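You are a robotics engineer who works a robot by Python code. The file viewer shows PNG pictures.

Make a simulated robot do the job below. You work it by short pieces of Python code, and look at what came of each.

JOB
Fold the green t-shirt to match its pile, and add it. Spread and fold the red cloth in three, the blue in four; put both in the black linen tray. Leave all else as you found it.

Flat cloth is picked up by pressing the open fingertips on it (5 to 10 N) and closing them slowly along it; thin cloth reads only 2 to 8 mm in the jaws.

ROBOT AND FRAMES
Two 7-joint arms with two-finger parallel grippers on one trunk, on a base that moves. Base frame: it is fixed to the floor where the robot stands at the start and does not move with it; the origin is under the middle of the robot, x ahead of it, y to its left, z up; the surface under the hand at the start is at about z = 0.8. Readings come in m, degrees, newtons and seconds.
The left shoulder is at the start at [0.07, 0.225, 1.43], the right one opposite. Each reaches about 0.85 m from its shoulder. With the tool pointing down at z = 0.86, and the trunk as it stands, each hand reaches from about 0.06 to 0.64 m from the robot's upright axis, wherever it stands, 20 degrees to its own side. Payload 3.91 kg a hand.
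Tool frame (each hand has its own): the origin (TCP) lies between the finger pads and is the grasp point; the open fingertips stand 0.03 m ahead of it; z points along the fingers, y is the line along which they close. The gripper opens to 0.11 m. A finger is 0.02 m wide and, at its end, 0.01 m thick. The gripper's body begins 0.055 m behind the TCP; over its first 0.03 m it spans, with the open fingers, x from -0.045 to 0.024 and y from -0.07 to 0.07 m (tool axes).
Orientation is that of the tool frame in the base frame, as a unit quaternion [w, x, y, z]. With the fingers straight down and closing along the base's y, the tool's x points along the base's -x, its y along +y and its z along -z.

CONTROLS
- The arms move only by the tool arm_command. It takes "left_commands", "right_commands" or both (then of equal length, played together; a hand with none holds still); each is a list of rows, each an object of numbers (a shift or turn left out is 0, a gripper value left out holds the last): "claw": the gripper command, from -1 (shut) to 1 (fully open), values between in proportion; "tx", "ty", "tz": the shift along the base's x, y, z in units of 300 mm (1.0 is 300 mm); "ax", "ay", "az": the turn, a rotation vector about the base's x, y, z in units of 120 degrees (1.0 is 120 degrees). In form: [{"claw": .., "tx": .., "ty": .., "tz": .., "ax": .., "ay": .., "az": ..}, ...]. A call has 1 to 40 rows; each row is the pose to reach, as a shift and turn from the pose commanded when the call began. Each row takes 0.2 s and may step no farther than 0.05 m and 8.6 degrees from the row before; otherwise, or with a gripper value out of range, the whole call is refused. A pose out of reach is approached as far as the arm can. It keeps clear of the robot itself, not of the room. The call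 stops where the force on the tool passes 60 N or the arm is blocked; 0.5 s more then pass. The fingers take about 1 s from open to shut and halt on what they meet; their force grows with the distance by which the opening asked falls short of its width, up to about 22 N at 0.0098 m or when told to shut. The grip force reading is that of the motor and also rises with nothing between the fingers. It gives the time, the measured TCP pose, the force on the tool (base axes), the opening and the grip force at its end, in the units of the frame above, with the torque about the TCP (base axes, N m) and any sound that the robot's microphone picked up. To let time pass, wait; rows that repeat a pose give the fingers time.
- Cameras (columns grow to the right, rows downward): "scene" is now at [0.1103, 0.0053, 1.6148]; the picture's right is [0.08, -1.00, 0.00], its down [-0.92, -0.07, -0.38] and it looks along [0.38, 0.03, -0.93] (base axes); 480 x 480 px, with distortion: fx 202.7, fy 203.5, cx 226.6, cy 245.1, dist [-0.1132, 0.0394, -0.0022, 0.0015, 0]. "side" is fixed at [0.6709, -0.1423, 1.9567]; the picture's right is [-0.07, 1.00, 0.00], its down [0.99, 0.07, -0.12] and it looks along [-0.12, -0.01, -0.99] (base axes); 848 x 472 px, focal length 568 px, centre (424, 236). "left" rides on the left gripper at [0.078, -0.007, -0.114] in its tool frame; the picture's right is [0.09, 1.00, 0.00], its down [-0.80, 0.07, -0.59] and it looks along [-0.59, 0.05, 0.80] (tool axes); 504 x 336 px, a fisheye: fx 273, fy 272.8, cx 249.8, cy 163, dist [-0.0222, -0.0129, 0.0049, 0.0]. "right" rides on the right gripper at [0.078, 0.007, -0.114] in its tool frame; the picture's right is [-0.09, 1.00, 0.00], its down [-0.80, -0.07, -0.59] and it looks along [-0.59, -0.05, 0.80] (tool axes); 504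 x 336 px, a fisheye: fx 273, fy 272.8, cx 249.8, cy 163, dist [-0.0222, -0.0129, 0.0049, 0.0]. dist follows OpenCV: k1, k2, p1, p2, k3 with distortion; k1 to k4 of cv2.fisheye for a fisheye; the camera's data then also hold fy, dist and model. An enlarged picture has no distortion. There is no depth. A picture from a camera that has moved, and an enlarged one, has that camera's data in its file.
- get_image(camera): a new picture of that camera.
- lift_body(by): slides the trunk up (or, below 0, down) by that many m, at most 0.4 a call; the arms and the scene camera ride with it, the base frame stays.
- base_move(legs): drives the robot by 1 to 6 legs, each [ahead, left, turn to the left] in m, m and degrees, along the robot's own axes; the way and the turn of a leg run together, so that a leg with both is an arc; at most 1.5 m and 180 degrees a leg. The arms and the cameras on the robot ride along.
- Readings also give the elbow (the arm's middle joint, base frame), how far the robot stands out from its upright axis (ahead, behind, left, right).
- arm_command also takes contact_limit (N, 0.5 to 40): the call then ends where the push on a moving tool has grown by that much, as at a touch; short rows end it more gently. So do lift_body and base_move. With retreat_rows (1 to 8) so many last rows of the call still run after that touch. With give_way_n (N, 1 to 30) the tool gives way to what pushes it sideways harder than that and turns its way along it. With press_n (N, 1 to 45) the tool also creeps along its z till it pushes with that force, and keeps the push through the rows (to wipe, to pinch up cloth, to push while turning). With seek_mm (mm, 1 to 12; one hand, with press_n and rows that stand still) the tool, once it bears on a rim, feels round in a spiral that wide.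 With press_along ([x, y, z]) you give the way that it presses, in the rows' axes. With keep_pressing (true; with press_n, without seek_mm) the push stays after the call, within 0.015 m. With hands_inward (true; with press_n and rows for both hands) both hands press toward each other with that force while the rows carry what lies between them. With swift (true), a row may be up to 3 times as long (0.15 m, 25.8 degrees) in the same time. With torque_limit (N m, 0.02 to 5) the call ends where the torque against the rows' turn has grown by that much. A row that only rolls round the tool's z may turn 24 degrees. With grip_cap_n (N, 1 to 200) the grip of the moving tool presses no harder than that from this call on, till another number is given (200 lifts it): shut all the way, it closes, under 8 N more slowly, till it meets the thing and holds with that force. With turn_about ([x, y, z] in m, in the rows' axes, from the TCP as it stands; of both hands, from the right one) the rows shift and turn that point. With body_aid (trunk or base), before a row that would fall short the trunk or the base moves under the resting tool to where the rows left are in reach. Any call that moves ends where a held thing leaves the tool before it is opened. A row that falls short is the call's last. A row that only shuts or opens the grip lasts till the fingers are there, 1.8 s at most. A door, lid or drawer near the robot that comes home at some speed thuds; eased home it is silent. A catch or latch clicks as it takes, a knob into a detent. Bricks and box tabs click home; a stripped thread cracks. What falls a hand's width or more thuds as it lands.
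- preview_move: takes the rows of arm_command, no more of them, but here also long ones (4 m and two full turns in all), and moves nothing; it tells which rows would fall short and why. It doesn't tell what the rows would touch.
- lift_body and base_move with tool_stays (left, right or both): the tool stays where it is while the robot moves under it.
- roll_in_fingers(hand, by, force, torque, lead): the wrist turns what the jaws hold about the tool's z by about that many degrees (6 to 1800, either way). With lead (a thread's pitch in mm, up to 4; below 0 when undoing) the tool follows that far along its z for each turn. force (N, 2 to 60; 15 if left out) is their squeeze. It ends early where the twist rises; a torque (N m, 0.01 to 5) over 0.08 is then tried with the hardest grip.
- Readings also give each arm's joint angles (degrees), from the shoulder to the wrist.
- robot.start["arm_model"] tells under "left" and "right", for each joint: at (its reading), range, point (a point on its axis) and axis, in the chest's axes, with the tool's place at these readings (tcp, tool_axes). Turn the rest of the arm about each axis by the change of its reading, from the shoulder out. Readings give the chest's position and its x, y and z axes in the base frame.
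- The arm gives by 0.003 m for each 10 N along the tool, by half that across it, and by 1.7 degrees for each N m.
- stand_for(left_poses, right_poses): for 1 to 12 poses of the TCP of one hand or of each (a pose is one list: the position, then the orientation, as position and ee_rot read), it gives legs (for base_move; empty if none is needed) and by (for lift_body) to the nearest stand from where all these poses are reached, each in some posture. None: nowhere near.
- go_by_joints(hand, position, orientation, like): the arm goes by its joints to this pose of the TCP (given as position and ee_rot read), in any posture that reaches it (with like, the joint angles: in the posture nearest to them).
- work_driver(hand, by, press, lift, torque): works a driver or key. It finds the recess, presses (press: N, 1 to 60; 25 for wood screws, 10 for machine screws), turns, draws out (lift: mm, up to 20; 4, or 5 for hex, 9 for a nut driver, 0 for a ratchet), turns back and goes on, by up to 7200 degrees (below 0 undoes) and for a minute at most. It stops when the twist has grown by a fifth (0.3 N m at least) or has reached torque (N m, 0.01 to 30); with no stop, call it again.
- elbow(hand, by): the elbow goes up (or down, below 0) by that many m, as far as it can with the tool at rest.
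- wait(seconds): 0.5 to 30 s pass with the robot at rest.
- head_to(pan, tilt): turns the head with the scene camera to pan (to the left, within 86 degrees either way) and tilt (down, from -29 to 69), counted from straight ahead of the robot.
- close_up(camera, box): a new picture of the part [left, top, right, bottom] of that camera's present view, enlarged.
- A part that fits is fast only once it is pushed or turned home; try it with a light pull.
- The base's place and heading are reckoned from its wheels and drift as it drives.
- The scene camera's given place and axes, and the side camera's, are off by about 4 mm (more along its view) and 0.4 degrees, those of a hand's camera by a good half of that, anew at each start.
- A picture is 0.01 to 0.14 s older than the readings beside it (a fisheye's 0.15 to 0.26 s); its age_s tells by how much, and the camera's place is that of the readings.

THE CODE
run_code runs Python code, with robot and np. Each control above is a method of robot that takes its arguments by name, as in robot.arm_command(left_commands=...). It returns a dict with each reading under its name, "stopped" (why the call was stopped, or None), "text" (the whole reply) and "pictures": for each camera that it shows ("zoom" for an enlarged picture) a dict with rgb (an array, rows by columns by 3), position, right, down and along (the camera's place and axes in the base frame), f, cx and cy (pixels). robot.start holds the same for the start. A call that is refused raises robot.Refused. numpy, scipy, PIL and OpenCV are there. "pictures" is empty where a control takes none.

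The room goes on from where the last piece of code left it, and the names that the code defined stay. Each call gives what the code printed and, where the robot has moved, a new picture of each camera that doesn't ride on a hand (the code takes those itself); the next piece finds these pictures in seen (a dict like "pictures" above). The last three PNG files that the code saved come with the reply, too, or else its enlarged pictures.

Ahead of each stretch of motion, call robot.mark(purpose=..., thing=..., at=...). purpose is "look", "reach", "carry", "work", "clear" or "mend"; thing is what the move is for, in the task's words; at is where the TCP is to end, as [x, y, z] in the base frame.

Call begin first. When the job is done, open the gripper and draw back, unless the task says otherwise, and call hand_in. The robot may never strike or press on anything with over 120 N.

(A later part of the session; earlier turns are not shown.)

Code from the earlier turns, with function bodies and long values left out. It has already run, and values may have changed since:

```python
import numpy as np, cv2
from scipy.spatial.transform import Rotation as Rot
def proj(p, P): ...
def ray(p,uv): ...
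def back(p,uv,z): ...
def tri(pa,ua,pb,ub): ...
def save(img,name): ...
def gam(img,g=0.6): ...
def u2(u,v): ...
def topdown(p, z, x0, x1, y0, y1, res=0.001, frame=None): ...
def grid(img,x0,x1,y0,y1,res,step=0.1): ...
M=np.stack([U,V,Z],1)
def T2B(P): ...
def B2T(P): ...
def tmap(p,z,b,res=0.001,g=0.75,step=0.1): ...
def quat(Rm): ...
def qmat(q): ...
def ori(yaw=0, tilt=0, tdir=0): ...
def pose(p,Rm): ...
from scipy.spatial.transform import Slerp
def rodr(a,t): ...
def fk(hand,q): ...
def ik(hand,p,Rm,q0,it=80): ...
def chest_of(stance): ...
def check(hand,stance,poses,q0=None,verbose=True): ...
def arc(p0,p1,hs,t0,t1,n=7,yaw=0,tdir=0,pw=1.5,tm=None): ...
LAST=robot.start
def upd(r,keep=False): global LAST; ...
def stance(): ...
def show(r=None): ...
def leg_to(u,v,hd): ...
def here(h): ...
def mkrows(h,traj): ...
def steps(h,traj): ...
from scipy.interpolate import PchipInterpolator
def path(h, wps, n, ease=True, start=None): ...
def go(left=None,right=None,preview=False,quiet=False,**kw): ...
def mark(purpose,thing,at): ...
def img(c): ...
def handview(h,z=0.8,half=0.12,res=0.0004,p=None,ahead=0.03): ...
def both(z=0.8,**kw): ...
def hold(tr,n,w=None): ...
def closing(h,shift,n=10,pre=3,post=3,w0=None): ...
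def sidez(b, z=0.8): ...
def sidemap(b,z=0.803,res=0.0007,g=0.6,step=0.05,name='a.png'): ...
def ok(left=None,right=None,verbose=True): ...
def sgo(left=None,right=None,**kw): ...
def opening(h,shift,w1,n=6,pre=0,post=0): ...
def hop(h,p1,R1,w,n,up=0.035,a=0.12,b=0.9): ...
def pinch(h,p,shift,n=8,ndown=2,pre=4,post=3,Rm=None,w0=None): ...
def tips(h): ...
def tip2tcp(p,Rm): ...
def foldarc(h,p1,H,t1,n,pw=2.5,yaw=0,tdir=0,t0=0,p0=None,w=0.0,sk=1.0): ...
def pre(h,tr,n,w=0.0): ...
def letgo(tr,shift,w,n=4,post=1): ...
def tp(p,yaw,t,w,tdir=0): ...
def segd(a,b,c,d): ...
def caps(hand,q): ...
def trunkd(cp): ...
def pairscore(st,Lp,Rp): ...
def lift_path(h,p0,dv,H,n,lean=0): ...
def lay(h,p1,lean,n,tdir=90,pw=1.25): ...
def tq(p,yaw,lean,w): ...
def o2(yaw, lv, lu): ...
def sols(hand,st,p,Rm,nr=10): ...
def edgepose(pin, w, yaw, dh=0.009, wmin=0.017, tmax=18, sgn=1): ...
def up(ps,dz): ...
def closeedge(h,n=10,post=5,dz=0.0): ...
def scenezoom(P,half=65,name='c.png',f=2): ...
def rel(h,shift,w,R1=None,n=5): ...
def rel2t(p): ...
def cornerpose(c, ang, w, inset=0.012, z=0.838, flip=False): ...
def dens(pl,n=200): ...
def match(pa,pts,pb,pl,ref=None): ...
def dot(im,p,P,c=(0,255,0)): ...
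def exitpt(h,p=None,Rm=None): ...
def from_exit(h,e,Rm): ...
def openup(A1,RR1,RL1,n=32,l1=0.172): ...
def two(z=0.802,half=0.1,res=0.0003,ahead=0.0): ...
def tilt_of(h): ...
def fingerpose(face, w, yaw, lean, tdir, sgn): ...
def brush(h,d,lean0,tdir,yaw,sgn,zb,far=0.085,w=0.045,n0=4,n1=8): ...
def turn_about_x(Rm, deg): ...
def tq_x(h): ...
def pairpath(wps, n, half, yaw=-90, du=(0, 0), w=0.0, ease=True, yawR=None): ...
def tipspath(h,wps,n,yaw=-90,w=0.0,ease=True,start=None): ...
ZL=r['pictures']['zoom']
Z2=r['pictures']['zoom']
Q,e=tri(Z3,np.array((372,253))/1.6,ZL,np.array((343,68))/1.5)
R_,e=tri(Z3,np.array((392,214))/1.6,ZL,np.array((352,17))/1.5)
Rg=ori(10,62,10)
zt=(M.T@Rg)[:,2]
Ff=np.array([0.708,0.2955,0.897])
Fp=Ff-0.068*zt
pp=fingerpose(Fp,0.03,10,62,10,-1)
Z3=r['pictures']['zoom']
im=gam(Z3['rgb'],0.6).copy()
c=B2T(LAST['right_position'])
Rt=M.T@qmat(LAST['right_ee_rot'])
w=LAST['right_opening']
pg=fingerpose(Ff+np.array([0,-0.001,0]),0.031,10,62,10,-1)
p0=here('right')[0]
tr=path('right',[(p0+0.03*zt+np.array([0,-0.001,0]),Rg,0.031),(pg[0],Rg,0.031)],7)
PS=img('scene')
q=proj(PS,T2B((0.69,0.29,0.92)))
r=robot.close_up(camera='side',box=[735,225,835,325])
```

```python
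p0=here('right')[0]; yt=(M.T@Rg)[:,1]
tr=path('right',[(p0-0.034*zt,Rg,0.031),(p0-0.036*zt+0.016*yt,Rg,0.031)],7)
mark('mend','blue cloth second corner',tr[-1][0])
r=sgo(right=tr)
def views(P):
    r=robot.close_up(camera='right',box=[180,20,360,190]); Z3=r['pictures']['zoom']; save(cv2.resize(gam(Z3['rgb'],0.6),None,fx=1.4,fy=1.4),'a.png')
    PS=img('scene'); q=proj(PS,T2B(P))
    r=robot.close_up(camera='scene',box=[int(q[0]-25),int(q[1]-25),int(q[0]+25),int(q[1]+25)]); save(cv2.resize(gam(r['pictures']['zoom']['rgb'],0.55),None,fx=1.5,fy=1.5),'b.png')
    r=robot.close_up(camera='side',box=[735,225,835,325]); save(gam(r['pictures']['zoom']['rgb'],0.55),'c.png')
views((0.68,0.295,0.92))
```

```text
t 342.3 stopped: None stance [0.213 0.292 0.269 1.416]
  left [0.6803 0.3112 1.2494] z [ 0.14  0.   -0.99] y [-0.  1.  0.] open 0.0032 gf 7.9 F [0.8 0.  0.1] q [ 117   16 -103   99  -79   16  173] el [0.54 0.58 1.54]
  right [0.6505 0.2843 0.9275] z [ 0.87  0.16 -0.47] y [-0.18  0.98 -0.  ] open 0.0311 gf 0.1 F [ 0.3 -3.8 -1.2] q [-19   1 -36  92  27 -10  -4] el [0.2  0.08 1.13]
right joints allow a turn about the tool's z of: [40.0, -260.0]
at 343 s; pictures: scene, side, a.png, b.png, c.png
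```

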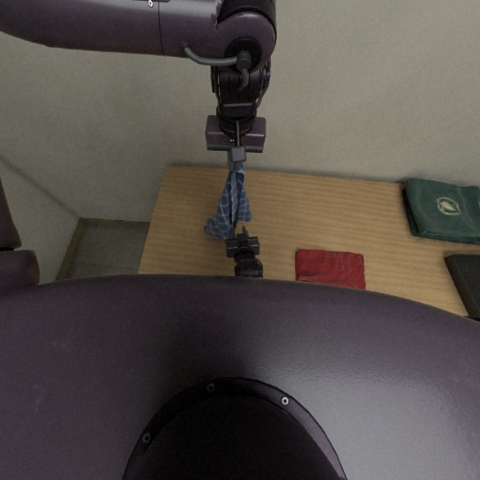

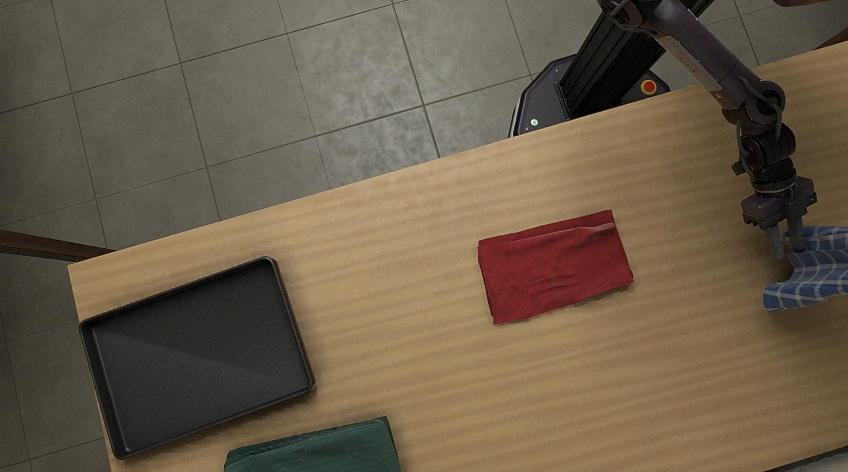

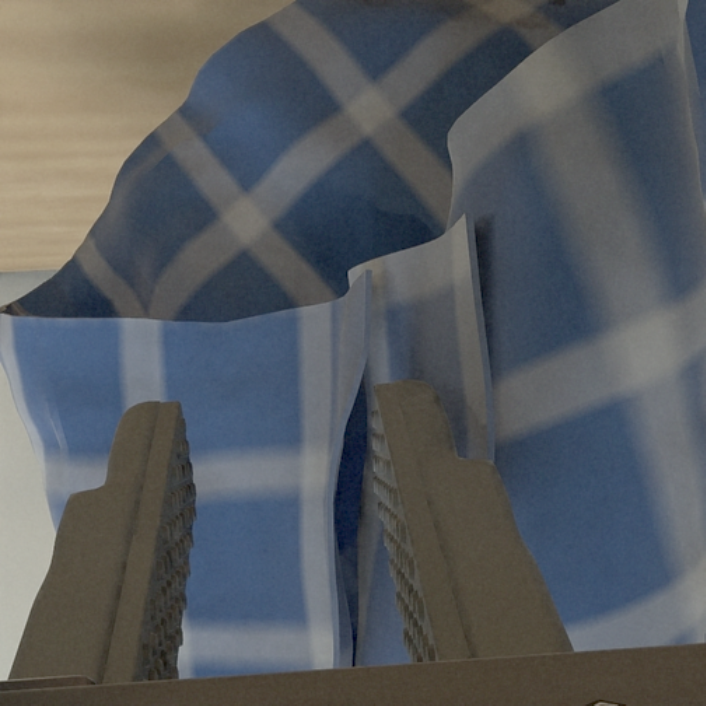

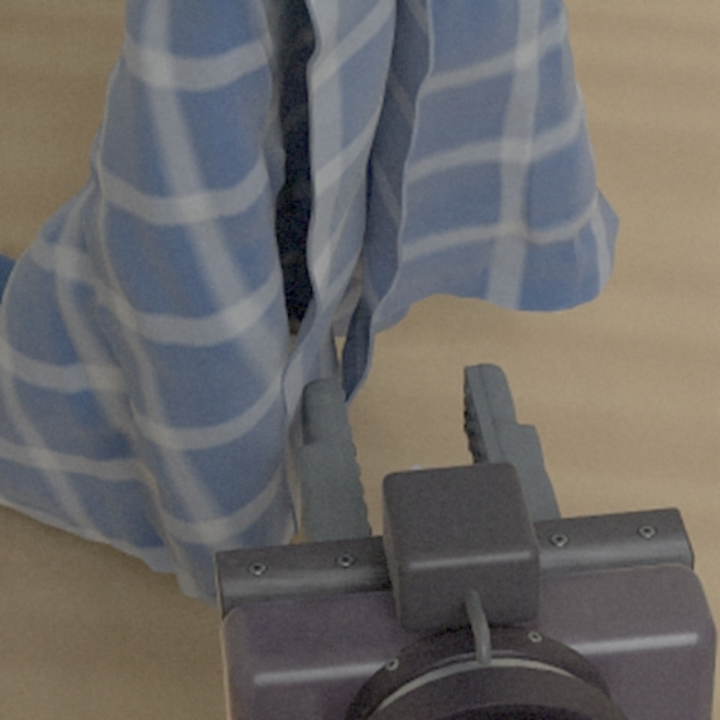

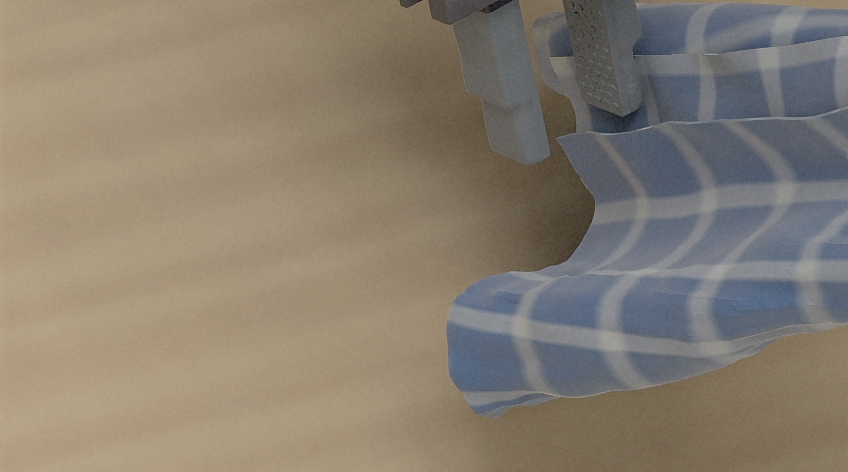

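```python
p0=here('right')[0]
tr=path('right',[(p0+0.006*zt+0.005*yt,Rg,0.031),(p0+0.037*zt+0.006*yt,Rg,0.031)],6)
mark('reach','blue cloth second corner',tr[-1][0])
r=sgo(right=tr)
views((0.70,0.30,0.91))
```

```text
t 345.0 stopped: None stance [0.213 0.292 0.269 1.416]
  left [0.6803 0.311  1.2493] z [ 0.14  0.   -0.99] y [-0.  1.  0.] open 0.0032 gf 7.9 F [0.9 0.  0.1] q [ 117   16 -103  100  -79   16  173] el [0.54 0.58 1.54]
  right [0.6812 0.2961 0.9101] z [ 0.87  0.15 -0.47] y [-0.17  0.98 -0.  ] open 0.0311 gf 0.0 F [-1.4 -2.6 -1. ] q [-14  -2 -34  84  26  -9  -2] el [0.23 0.09 1.12]
right joints allow a turn about the tool's z of: [20.0, -290.0]
at 345 s; pictures: scene, side, a.png, b.png, c.png
```

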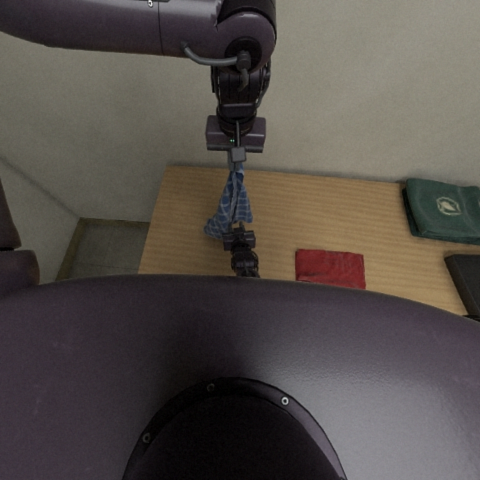

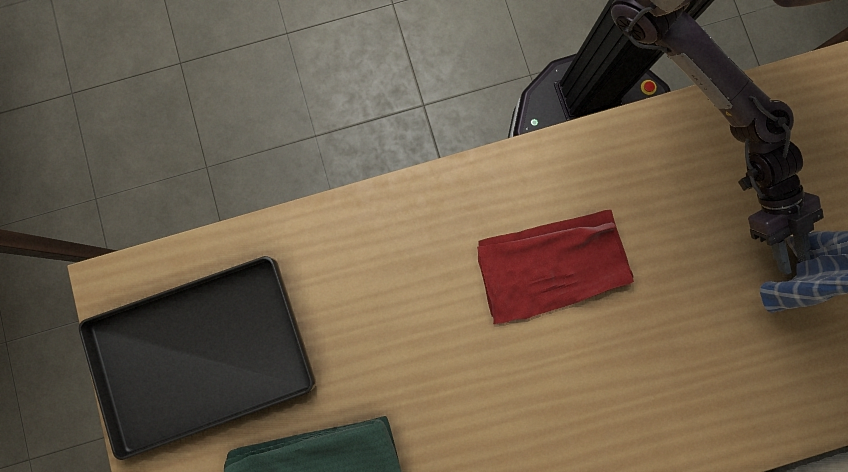

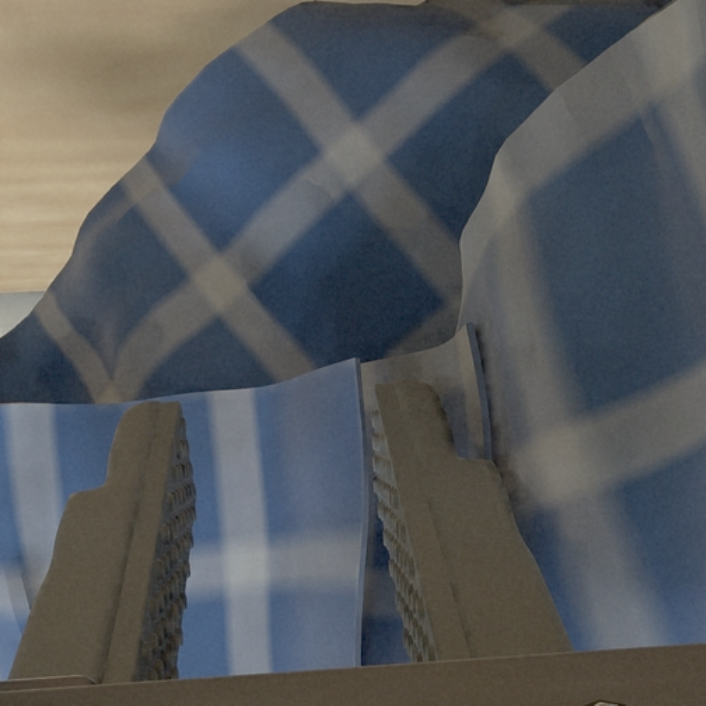

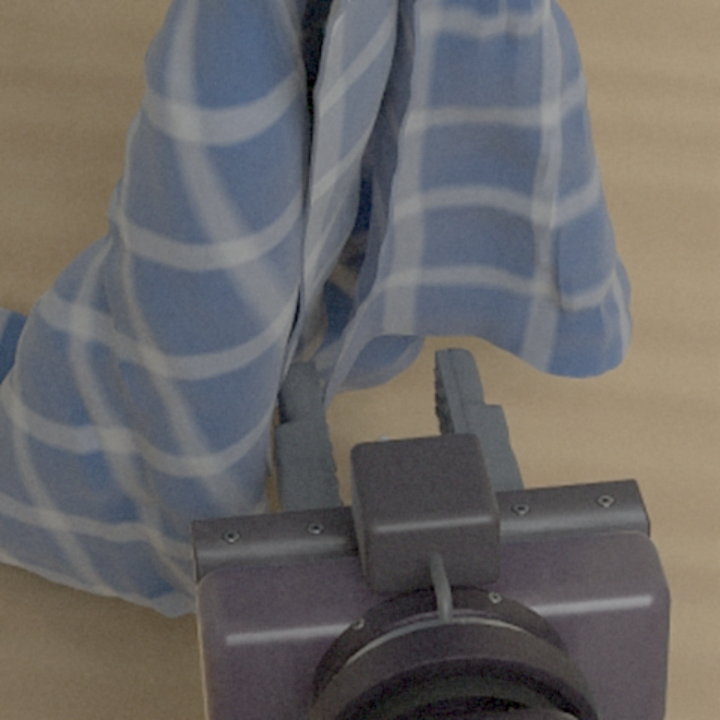

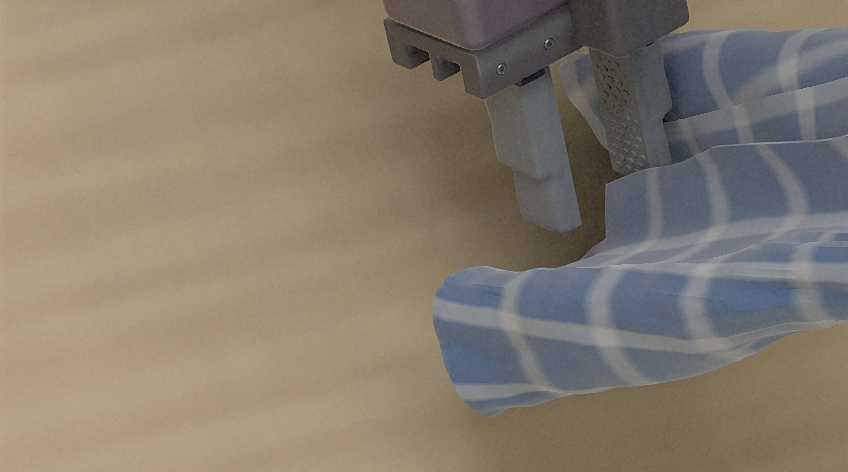

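```python
p0=here('right')[0]; face=p0+0.03*zt+yt*0.0155
tr=[]
for f in (0.25,0.5,0.75,1.0):
    tr.append(fingerpose(face+(0.017*zt+np.array([0,0,0.004])+0.002*yt)*f,0.031-0.009*f,10,62,10,-1))
F1=face+0.017*zt+np.array([0,0,0.004])+0.002*yt
for f in (0.33,0.66,1.0):
    tr.append(fingerpose(F1-0.003*yt*f,0.022*(1-f),10,62,10,-1))
tr+=[tr[-1]]*3
r=sgo(right=tr)
views((0.71,0.305,0.90))
```

```text
t 347.2 stopped: None stance [0.213 0.292 0.269 1.416]
  left [0.6802 0.3111 1.2494] z [ 0.14  0.   -0.99] y [-0.  1.  0.] open 0.0032 gf 7.6 F [ 0.7 -0.1  0.1] q [ 117   16 -103  100  -79   16  173] el [0.54 0.58 1.54]
  right [0.6933 0.3129 0.9063] z [ 0.87  0.15 -0.47] y [-0.17  0.98 -0.  ] open 0.0021 gf 11.8 F [ 0.7 -2.9 -1.9] q [-11  -5 -35  79  26  -9  -2] el [0.24 0.11 1.12]
right joints allow a turn about the tool's z of: [10.0, -300.0]
at 347 s; pictures: scene, side, a.png, b.png, c.png
```

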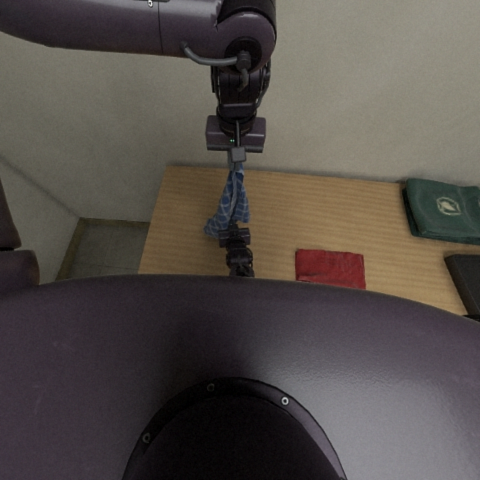

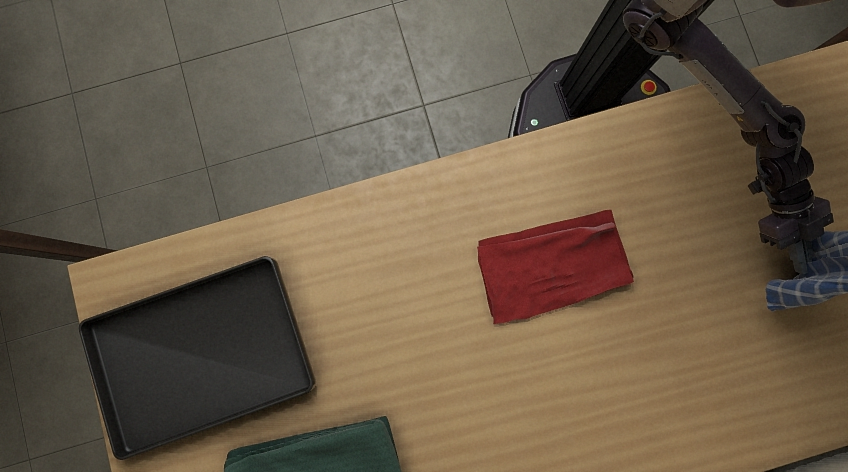

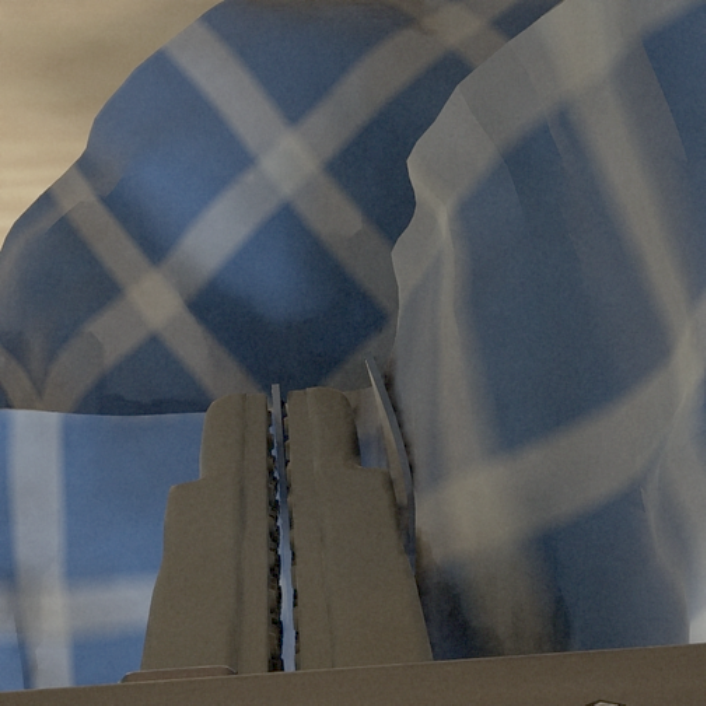

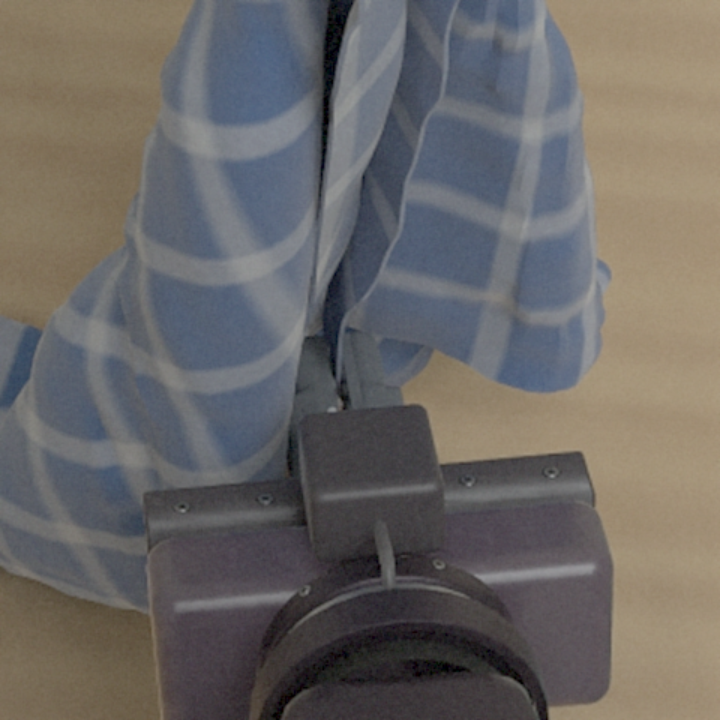

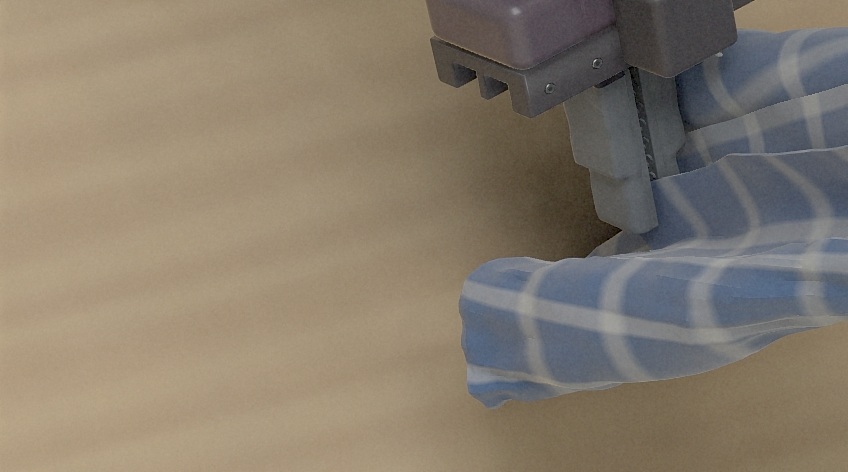

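```python
A0=tips('left'); pR,RR0=here('right'); B0=pR+0.02*(M.T@RR0)[:,2]; RL0=here('left')[1]
l0=np.linalg.norm(B0-A0); print(A0,B0,l0)
A1=np.array([0.85,0.475,1.205]); RL1=ori(-90,22,0); RR1=ori(90,55,0); l1=0.33
D=PchipInterpolator([0,0.2,0.5,0.78,1],np.array([(B0-A0)/l0,[-0.05,-0.33,-0.94],[-0.08,-0.72,-0.69],[-0.04,-0.96,-0.27],[-0.02,-0.99,0.125]]))
sL=Slerp([0,1],Rot.from_matrix([RL0,RL1])); sR=Slerp([0,1],Rot.from_matrix([RR0,RR1]))
n=24; L=[];Rr=[]
for s in np.linspace(0,1,n+1)[1:]:
    e=min(1,0.5*s+0.5*(1-np.cos(np.pi*s))/2); d=D(e); d/=np.linalg.norm(d)
    a=A0+(A1-A0)*np.array([e**1.3,e,e])+np.array([0,0,0.03*np.sin(np.pi*e)]); l=l0+(l1-l0)*e**2-0.015*np.sin(np.pi*e)
    l_=sL(e).as_matrix(); r_=sR(e).as_matrix()
    L.append((tip2tcp(a,l_),l_,0.0)); Rr.append((a+d*l-0.02*(M.T@r_)[:,2],r_,0.0))
mark('work','blue cloth',Rr[-1][0])
r=sgo(L,Rr)
r=robot.close_up(camera='scene',box=[150,90,320,260]); Z1=r['pictures']['zoom']; save(cv2.resize(gam(Z1['rgb'],0.55),None,fx=1.6,fy=1.6),'a.png')
PL=img('left');PR=img('right'); save(np.vstack([gam(PL['rgb'],0.7),gam(PR['rgb'],0.7)]),'b.png')
```

```text
[0.6845 0.3111 1.2197] [0.7113 0.3164 0.8972] 0.32361659932895576
t 353.3 stopped: None stance [0.213 0.292 0.269 1.416]
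  left [0.8384 0.4736 1.2326] z [ 0.38 -0.   -0.92] y [ 0.92 -0.    0.38] open 0.0032 gf 7.8 F [ 0.1 -1.2  0.3] q [ 121   29 -126   88  -58    9   58] el [0.52 0.65 1.55]
  right [0.827  0.1474 1.2571] z [ 0.82 -0.   -0.58] y [-0.58  0.   -0.82] open 0.0021 gf 11.6 F [-0.7 -2.4 -1.4] q [ 24  15 -17 114 -21 -80 -47] el [ 0.42 -0.    1.16]
left joints allow a turn about the tool's z of: [240.0, -120.0]
right joints allow a turn about the tool's z of: [190.0, -220.0]
at 354 s; pictures: scene, side, a.png, b.png
```

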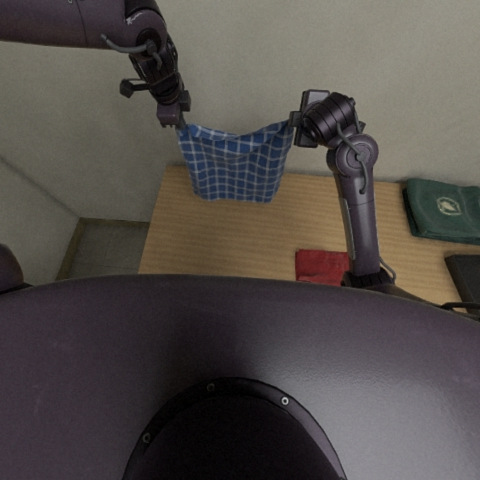

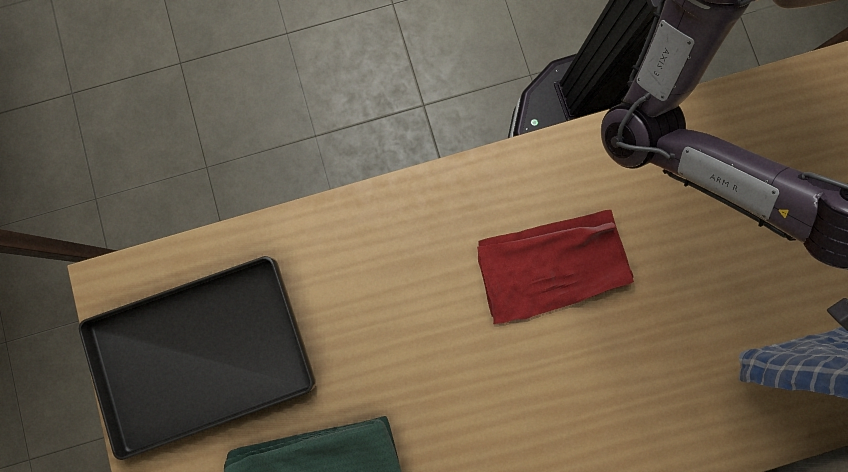

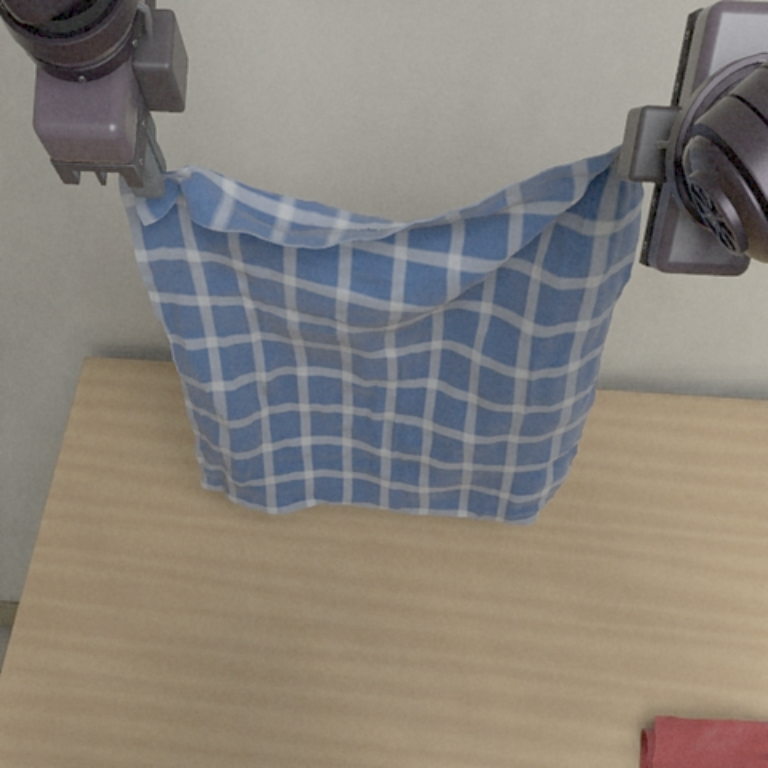

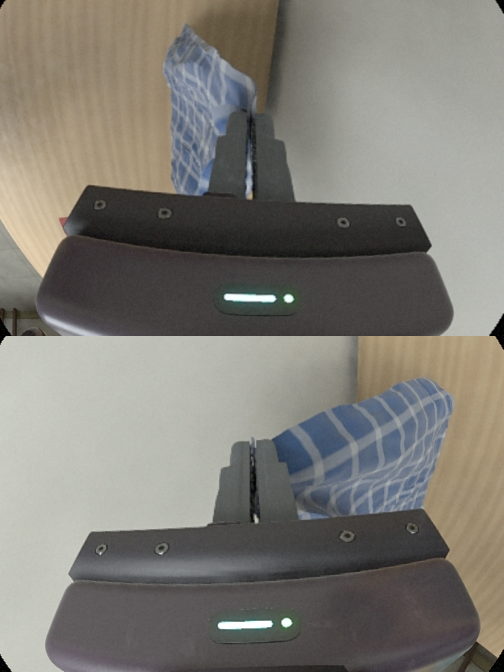

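```python
L=tipspath('left',[(0.865,0.487,1.175,22),(0.82,0.488,1.115,22),(0.66,0.488,0.965,18),(0.52,0.488,0.862,12),(0.468,0.488,0.838,8),(0.472,0.488,0.812,5)],28)
Rr=tipspath('right',[(0.862,0.132,1.205,55),(0.815,0.131,1.145,53),(0.645,0.131,0.985,48),(0.49,0.131,0.868,42),(0.436,0.131,0.836,40),(0.438,0.131,0.814,38)],28,yaw=90)
print(ok(L,Rr))
```

```text
True
at 355 s; pictures: scene, side
```

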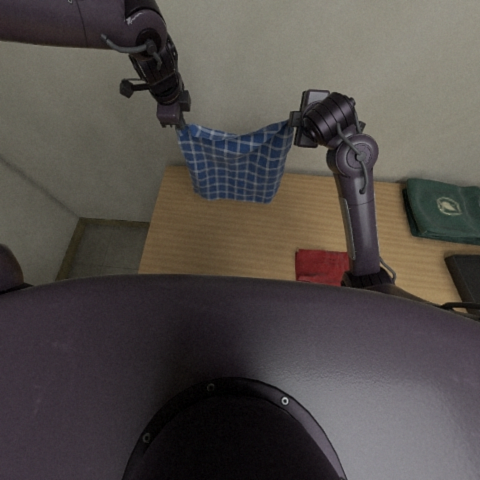

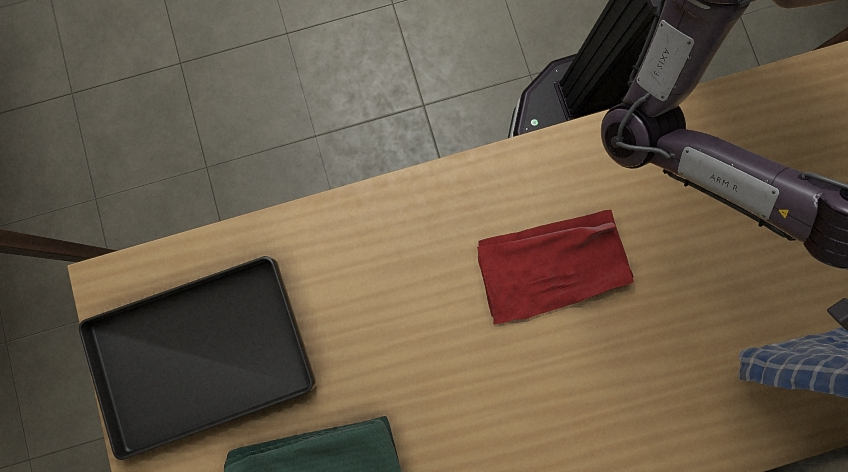

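```python
L=tipspath('left',[(0.865,0.485,1.175,22),(0.82,0.486,1.115,22),(0.66,0.486,0.965,18),(0.52,0.486,0.862,12),(0.468,0.486,0.838,8),(0.472,0.486,0.812,5)],28)
Rr=tipspath('right',[(0.862,0.135,1.205,55),(0.815,0.134,1.145,53),(0.645,0.134,0.985,48),(0.49,0.134,0.868,42),(0.436,0.134,0.836,40),(0.438,0.134,0.814,38)],28,yaw=90)
mark('work','blue cloth',Rr[-1][0])
r=sgo(L,Rr)
def bluemaps(b=(0.35,0.9,0.03,0.6),z=0.803):
    sidemap(b,z=z,res=0.0007,name='a.png')
    PS=img('scene'); q=proj(PS,np.array([T2B((u,v,z)) for u in b[:2] for v in b[2:]])); x0,y0=q.min(0); x1,y1=q.max(0)
    zz=robot.close_up(camera='scene',box=[int(max(0,x0)),int(max(0,y0)),int(min(479,x1)),int(min(479,y1))])['pictures']['zoom']
    save(tmap(zz,z,b,0.0007,0.55,0.05),'b.png')
    PL=img('left');PR=img('right'); save(np.vstack([gam(PL['rgb'],0.7),gam(PR['rgb'],0.7)]),'c.png'); return PL,PR,zz
PL,PR,zz=bluemaps()
```

```text
t 361.1 stopped: None stance [0.213 0.292 0.269 1.416]
  left [0.4685 0.4846 0.8422] z [ 0.09  0.   -1.  ] y [1.   0.   0.09] open 0.0032 gf 8.3 F [ 1.6 -0.   1.5] q [  56   47 -122  107  -34  -40   46] el [0.45 0.73 1.28]
  right [0.4192 0.1339 0.8372] z [ 0.62 -0.   -0.79] y [-0.79 -0.   -0.62] open 0.0021 gf 11.3 F [ 0.1 -0.9 -0.6] q [-14  43 -80 101  58 -33 -51] el [ 0.23 -0.12  1.19]
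left joints allow a turn about the tool's z of: [230.0, -280.0]
right joints allow a turn about the tool's z of: [270.0, -150.0]
at 361 s; pictures: scene, side, a.png, b.png, c.png
```

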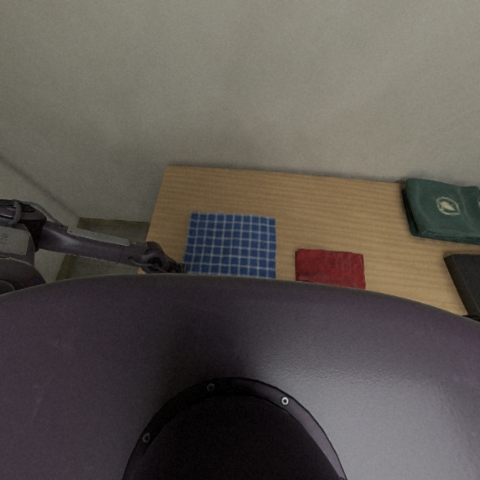

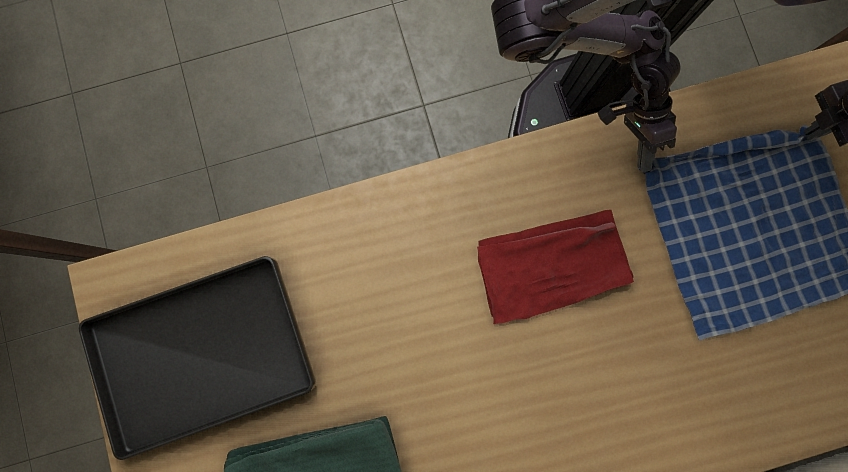

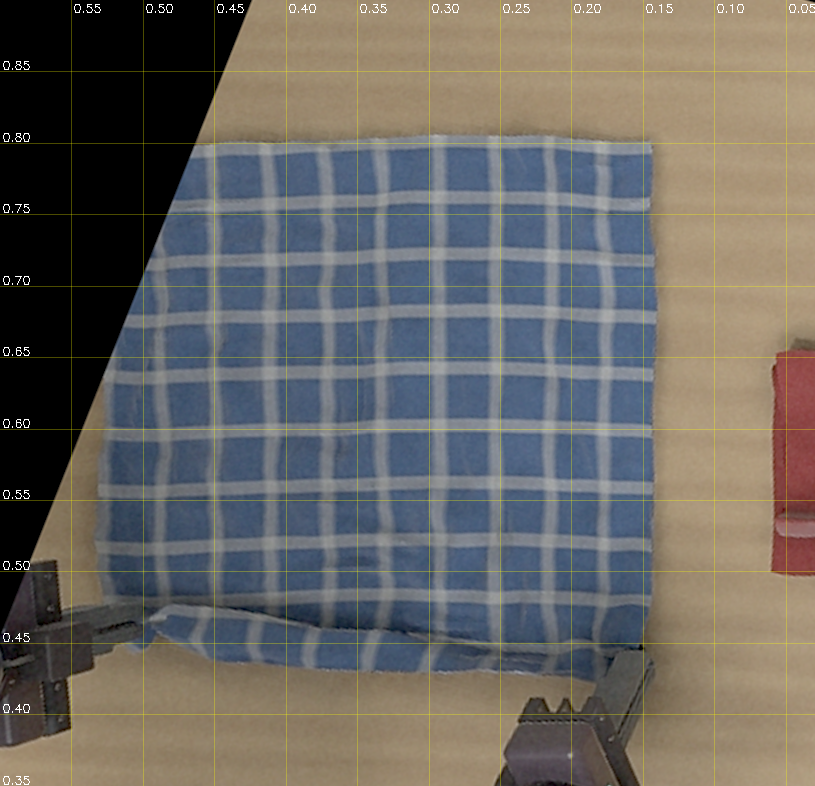

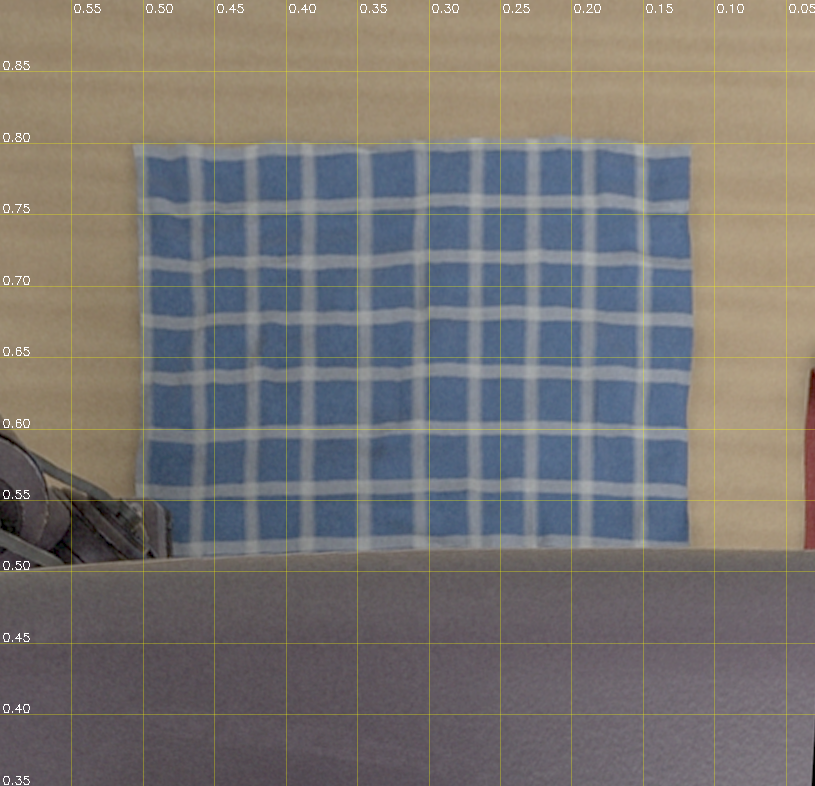

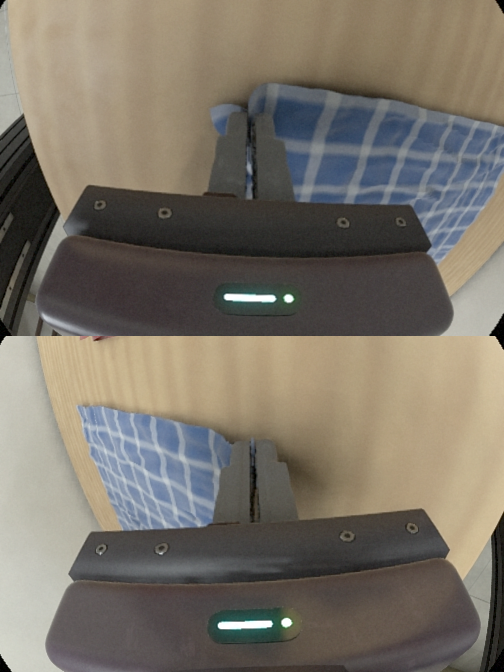

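```python
tl=tips('left')
base=np.array([tl[0]+0.001,tl[1],0.806])
L=[fingerpose(base+[0,0,0.003],0.0,-90,3.5,0,-1),fingerpose(base,0.0,-90,3,0,-1)]
L+=[L[-1]]*2
for i in range(1,7): L.append(fingerpose(base+np.array([0,0.002,0])*i/6,0.004+0.042*i/6,-90,3,0,-1))
L+=[L[-1]]
mark('clear','blue cloth',L[-1][0])
r=sgo(left=L,press_n=6)
pL,RL=here('left'); tr_=tips('right')
ML=np.array([0.605,0.482,0.868]); MR=np.array([0.605,0.141,0.868]); W=0.06
L=path('left',[(pL+np.array([0,0,0.02]),None,0.047),(pL+np.array([0.05,0,0.04]),ori(-90,1,0),W),(ML,ori(-90),W)],18)
Rr=[fingerpose(tr_+np.array([0,0,-0.001]),0.004+0.016*f,90,38,0,-1) for f in (0.4,0.8,1)]; Rr+=[Rr[-1]]
Rr+=path('right',[(Rr[-1][0]+np.array([-0.03,0,0.003]),None,None),(Rr[-1][0]+np.array([-0.02,0,0.04]),ori(90,30,0),0.03),(MR+np.array([-0.08,0,0.012]),ori(90,10,0),0.05),(MR,ori(90),W)],14,start=Rr[-1])
mark('reach','blue cloth middle line',MR)
r=sgo(L,Rr)
sidemap((0.35,0.9,0.03,0.6),z=0.803,res=0.0007,name='c.png')
pa,pb=two(0.802,0.13,0.0004,0.0)
```

```text
left off the last row by 0.0028
t 363.7 stopped: None stance [0.213 0.292 0.269 1.416]
  left [0.4481 0.4861 0.8327] z [ 0.05 -0.   -1.  ] y [1.   0.   0.05] open 0.0462 gf 0.1 F [3.2 0.8 3.8] q [  54   47 -122  106  -32  -40   45] el [0.45 0.73 1.28]
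  right [0.4191 0.1335 0.8374] z [ 0.62 -0.   -0.79] y [-0.79 -0.   -0.62] open 0.0021 gf 11.4 F [ 0.1 -1.  -0.3] q [-14  43 -80 101  58 -34 -51] el [ 0.23 -0.12  1.19]
left joints allow a turn about the tool's z of: [230.0, -280.0]
t 367.7 stopped: None stance [0.213 0.292 0.269 1.415]
  left [0.6052 0.4831 0.866 ] z [ 0. -0. -1.] y [ 1. -0.  0.] open 0.0609 gf 0.1 F [0.4 0.1 0.3] q [  64   39 -110   89  -52  -20   47] el [0.5  0.69 1.3 ]
  right [0.6057 0.1413 0.8674] z [-0.01 -0.   -1.  ] y [-1.    0.    0.01] open 0.0588 gf 0.0 F [-0.3 -0.8  0.5] q [ -2   8  -9  88 -54 -81 -26] el [0.29 0.03 1.12]
left joints allow a turn about the tool's z of: [240.0, -140.0]
right joints allow a turn about the tool's z of: [230.0, -240.0]
at 368 s; pictures: scene, side, c.png, a.png, b.png
```

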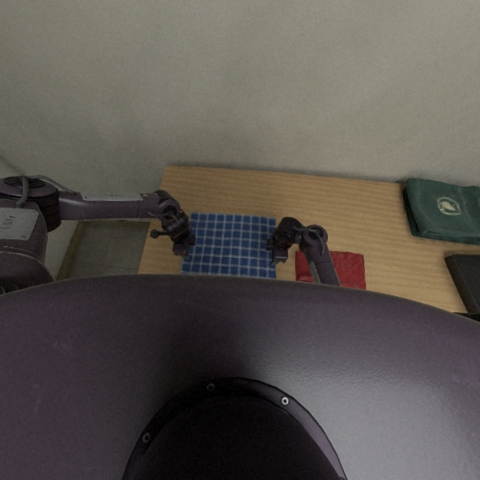

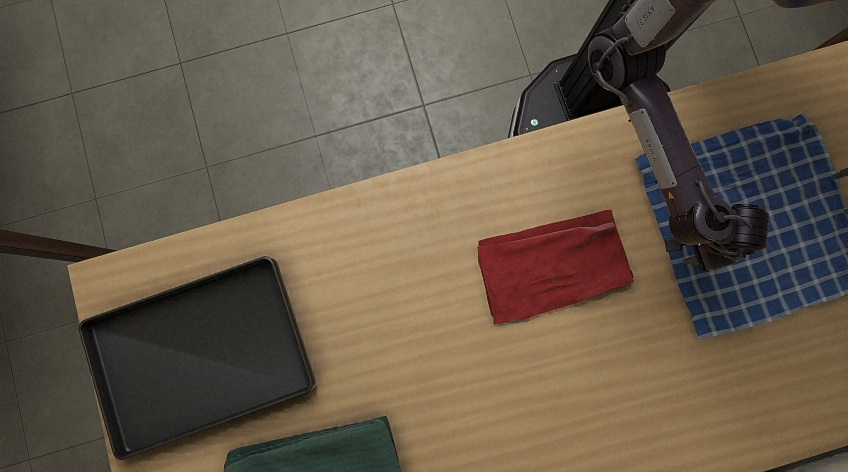

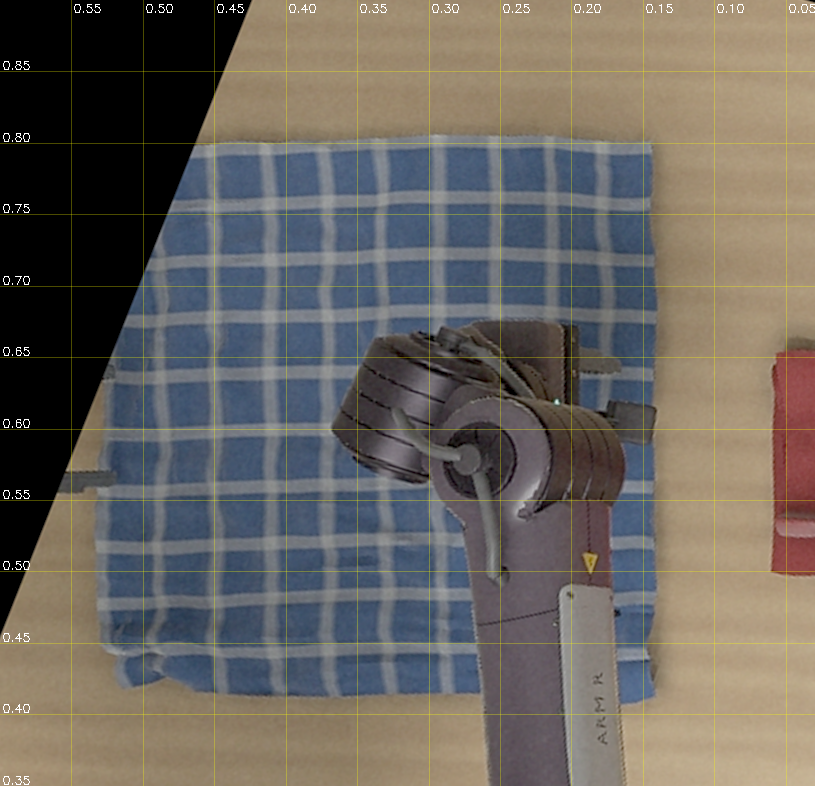

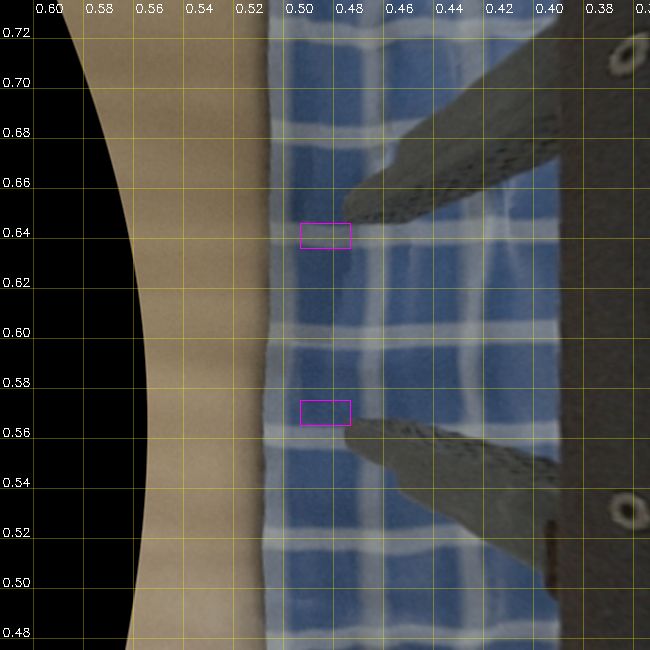

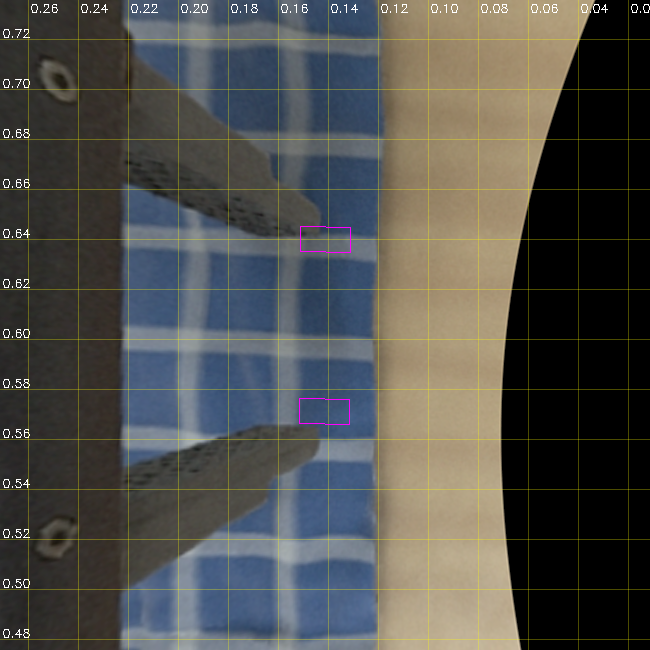

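```python
def press_pair(PT,W,RM,force=10,tol=0.12,n=6):
    t0={h:tq_x(h) for h in PT}; tr={}
    for h in PT:
        p0=here(h)[0]; c=np.array(PT[h],float)
        tr[h]=[(p0+(c-p0)*f,RM[h],W) for f in (0.55,0.88,1)]+[(c,RM[h],W)]*n
    sgo(tr.get('left'),tr.get('right'),press_n=force,quiet=True)
    d={h:tq_x(h)-t0[h] for h in PT}
    for h in PT: print(h,'tilt',np.round(tilt_of(h),2),'dtorque',round(d[h],3),B2T(LAST[h+'_position']),LAST[h+'_ft_force'])
    return t0,d
T0,D_=press_pair({'left':(0.608,0.485,0.835),'right':(0.608,0.143,0.835)},0.06,{'left':ori(-90,-0.2,0),'right':ori(90,0,0)})
```

```text
left tilt [-0.07  0.09] dtorque -0.013 [0.6086 0.4847 0.8315] [1.8, -0.5, 9.3]
right tilt [0. 0.] dtorque 0.17 [0.6087 0.1426 0.8316] [1.4, -4.2, 11.2]
at 370 s; pictures: scene, side
```

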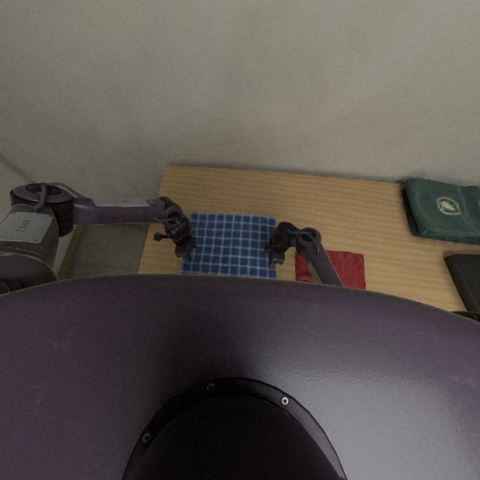

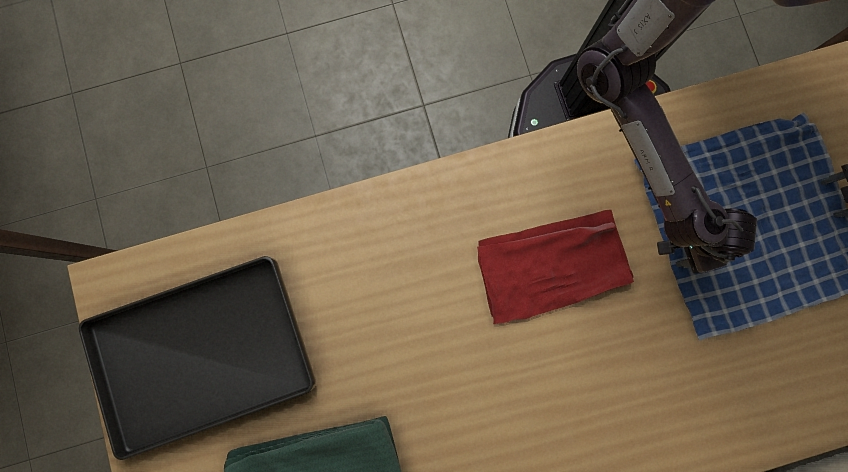

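```python
def close_pair(hs,W,corr={},shift={},n=10,force=10):
    tr={}
    for h in hs:
        p0,Rm=here(h); R1=turn_about_x(Rm,corr.get(h,0)); sh=np.array(shift.get(h,(0,0,0)),float)
        t=[(p0,R1,W)]+[(p0+sh*i/n,R1,W*(1-i/n)) for i in range(1,n+1)]; tr[h]=t+[t[-1]]*3
    return sgo(tr.get('left'),tr.get('right'),press_n=force)
mark('work','blue cloth',(0.608,0.143,0.832))
r=close_pair(('left','right'),0.06,corr={'right':0.2})
PL,PR,zz=bluemaps()
```

```text
left off the last row by 0.0003
   right off the last row by 0.0013
t 380.5 stopped: None stance [0.213 0.292 0.269 1.415]
  left [0.6089 0.4845 0.8314] z [-0.  0. -1.] y [ 1.   -0.01 -0.  ] open 0.0032 gf 18.7 F [ 1.9  0.9 12.2] q [  60   35 -110   81  -48  -19   43] el [0.5  0.68 1.28]
  right [0.6095 0.1436 0.8316] z [ 0. -0. -1.] y [-1.  0. -0.] open 0.0038 gf 7.0 F [ 1.4 -1.1 10. ] q [  2  13 -18  80 -46 -72 -26] el [0.31 0.01 1.12]
left joints allow a turn about the tool's z of: [230.0, -290.0]
right joints allow a turn about the tool's z of: [180.0, -240.0]
at 381 s; pictures: scene, side, a.png, b.png, c.png
```

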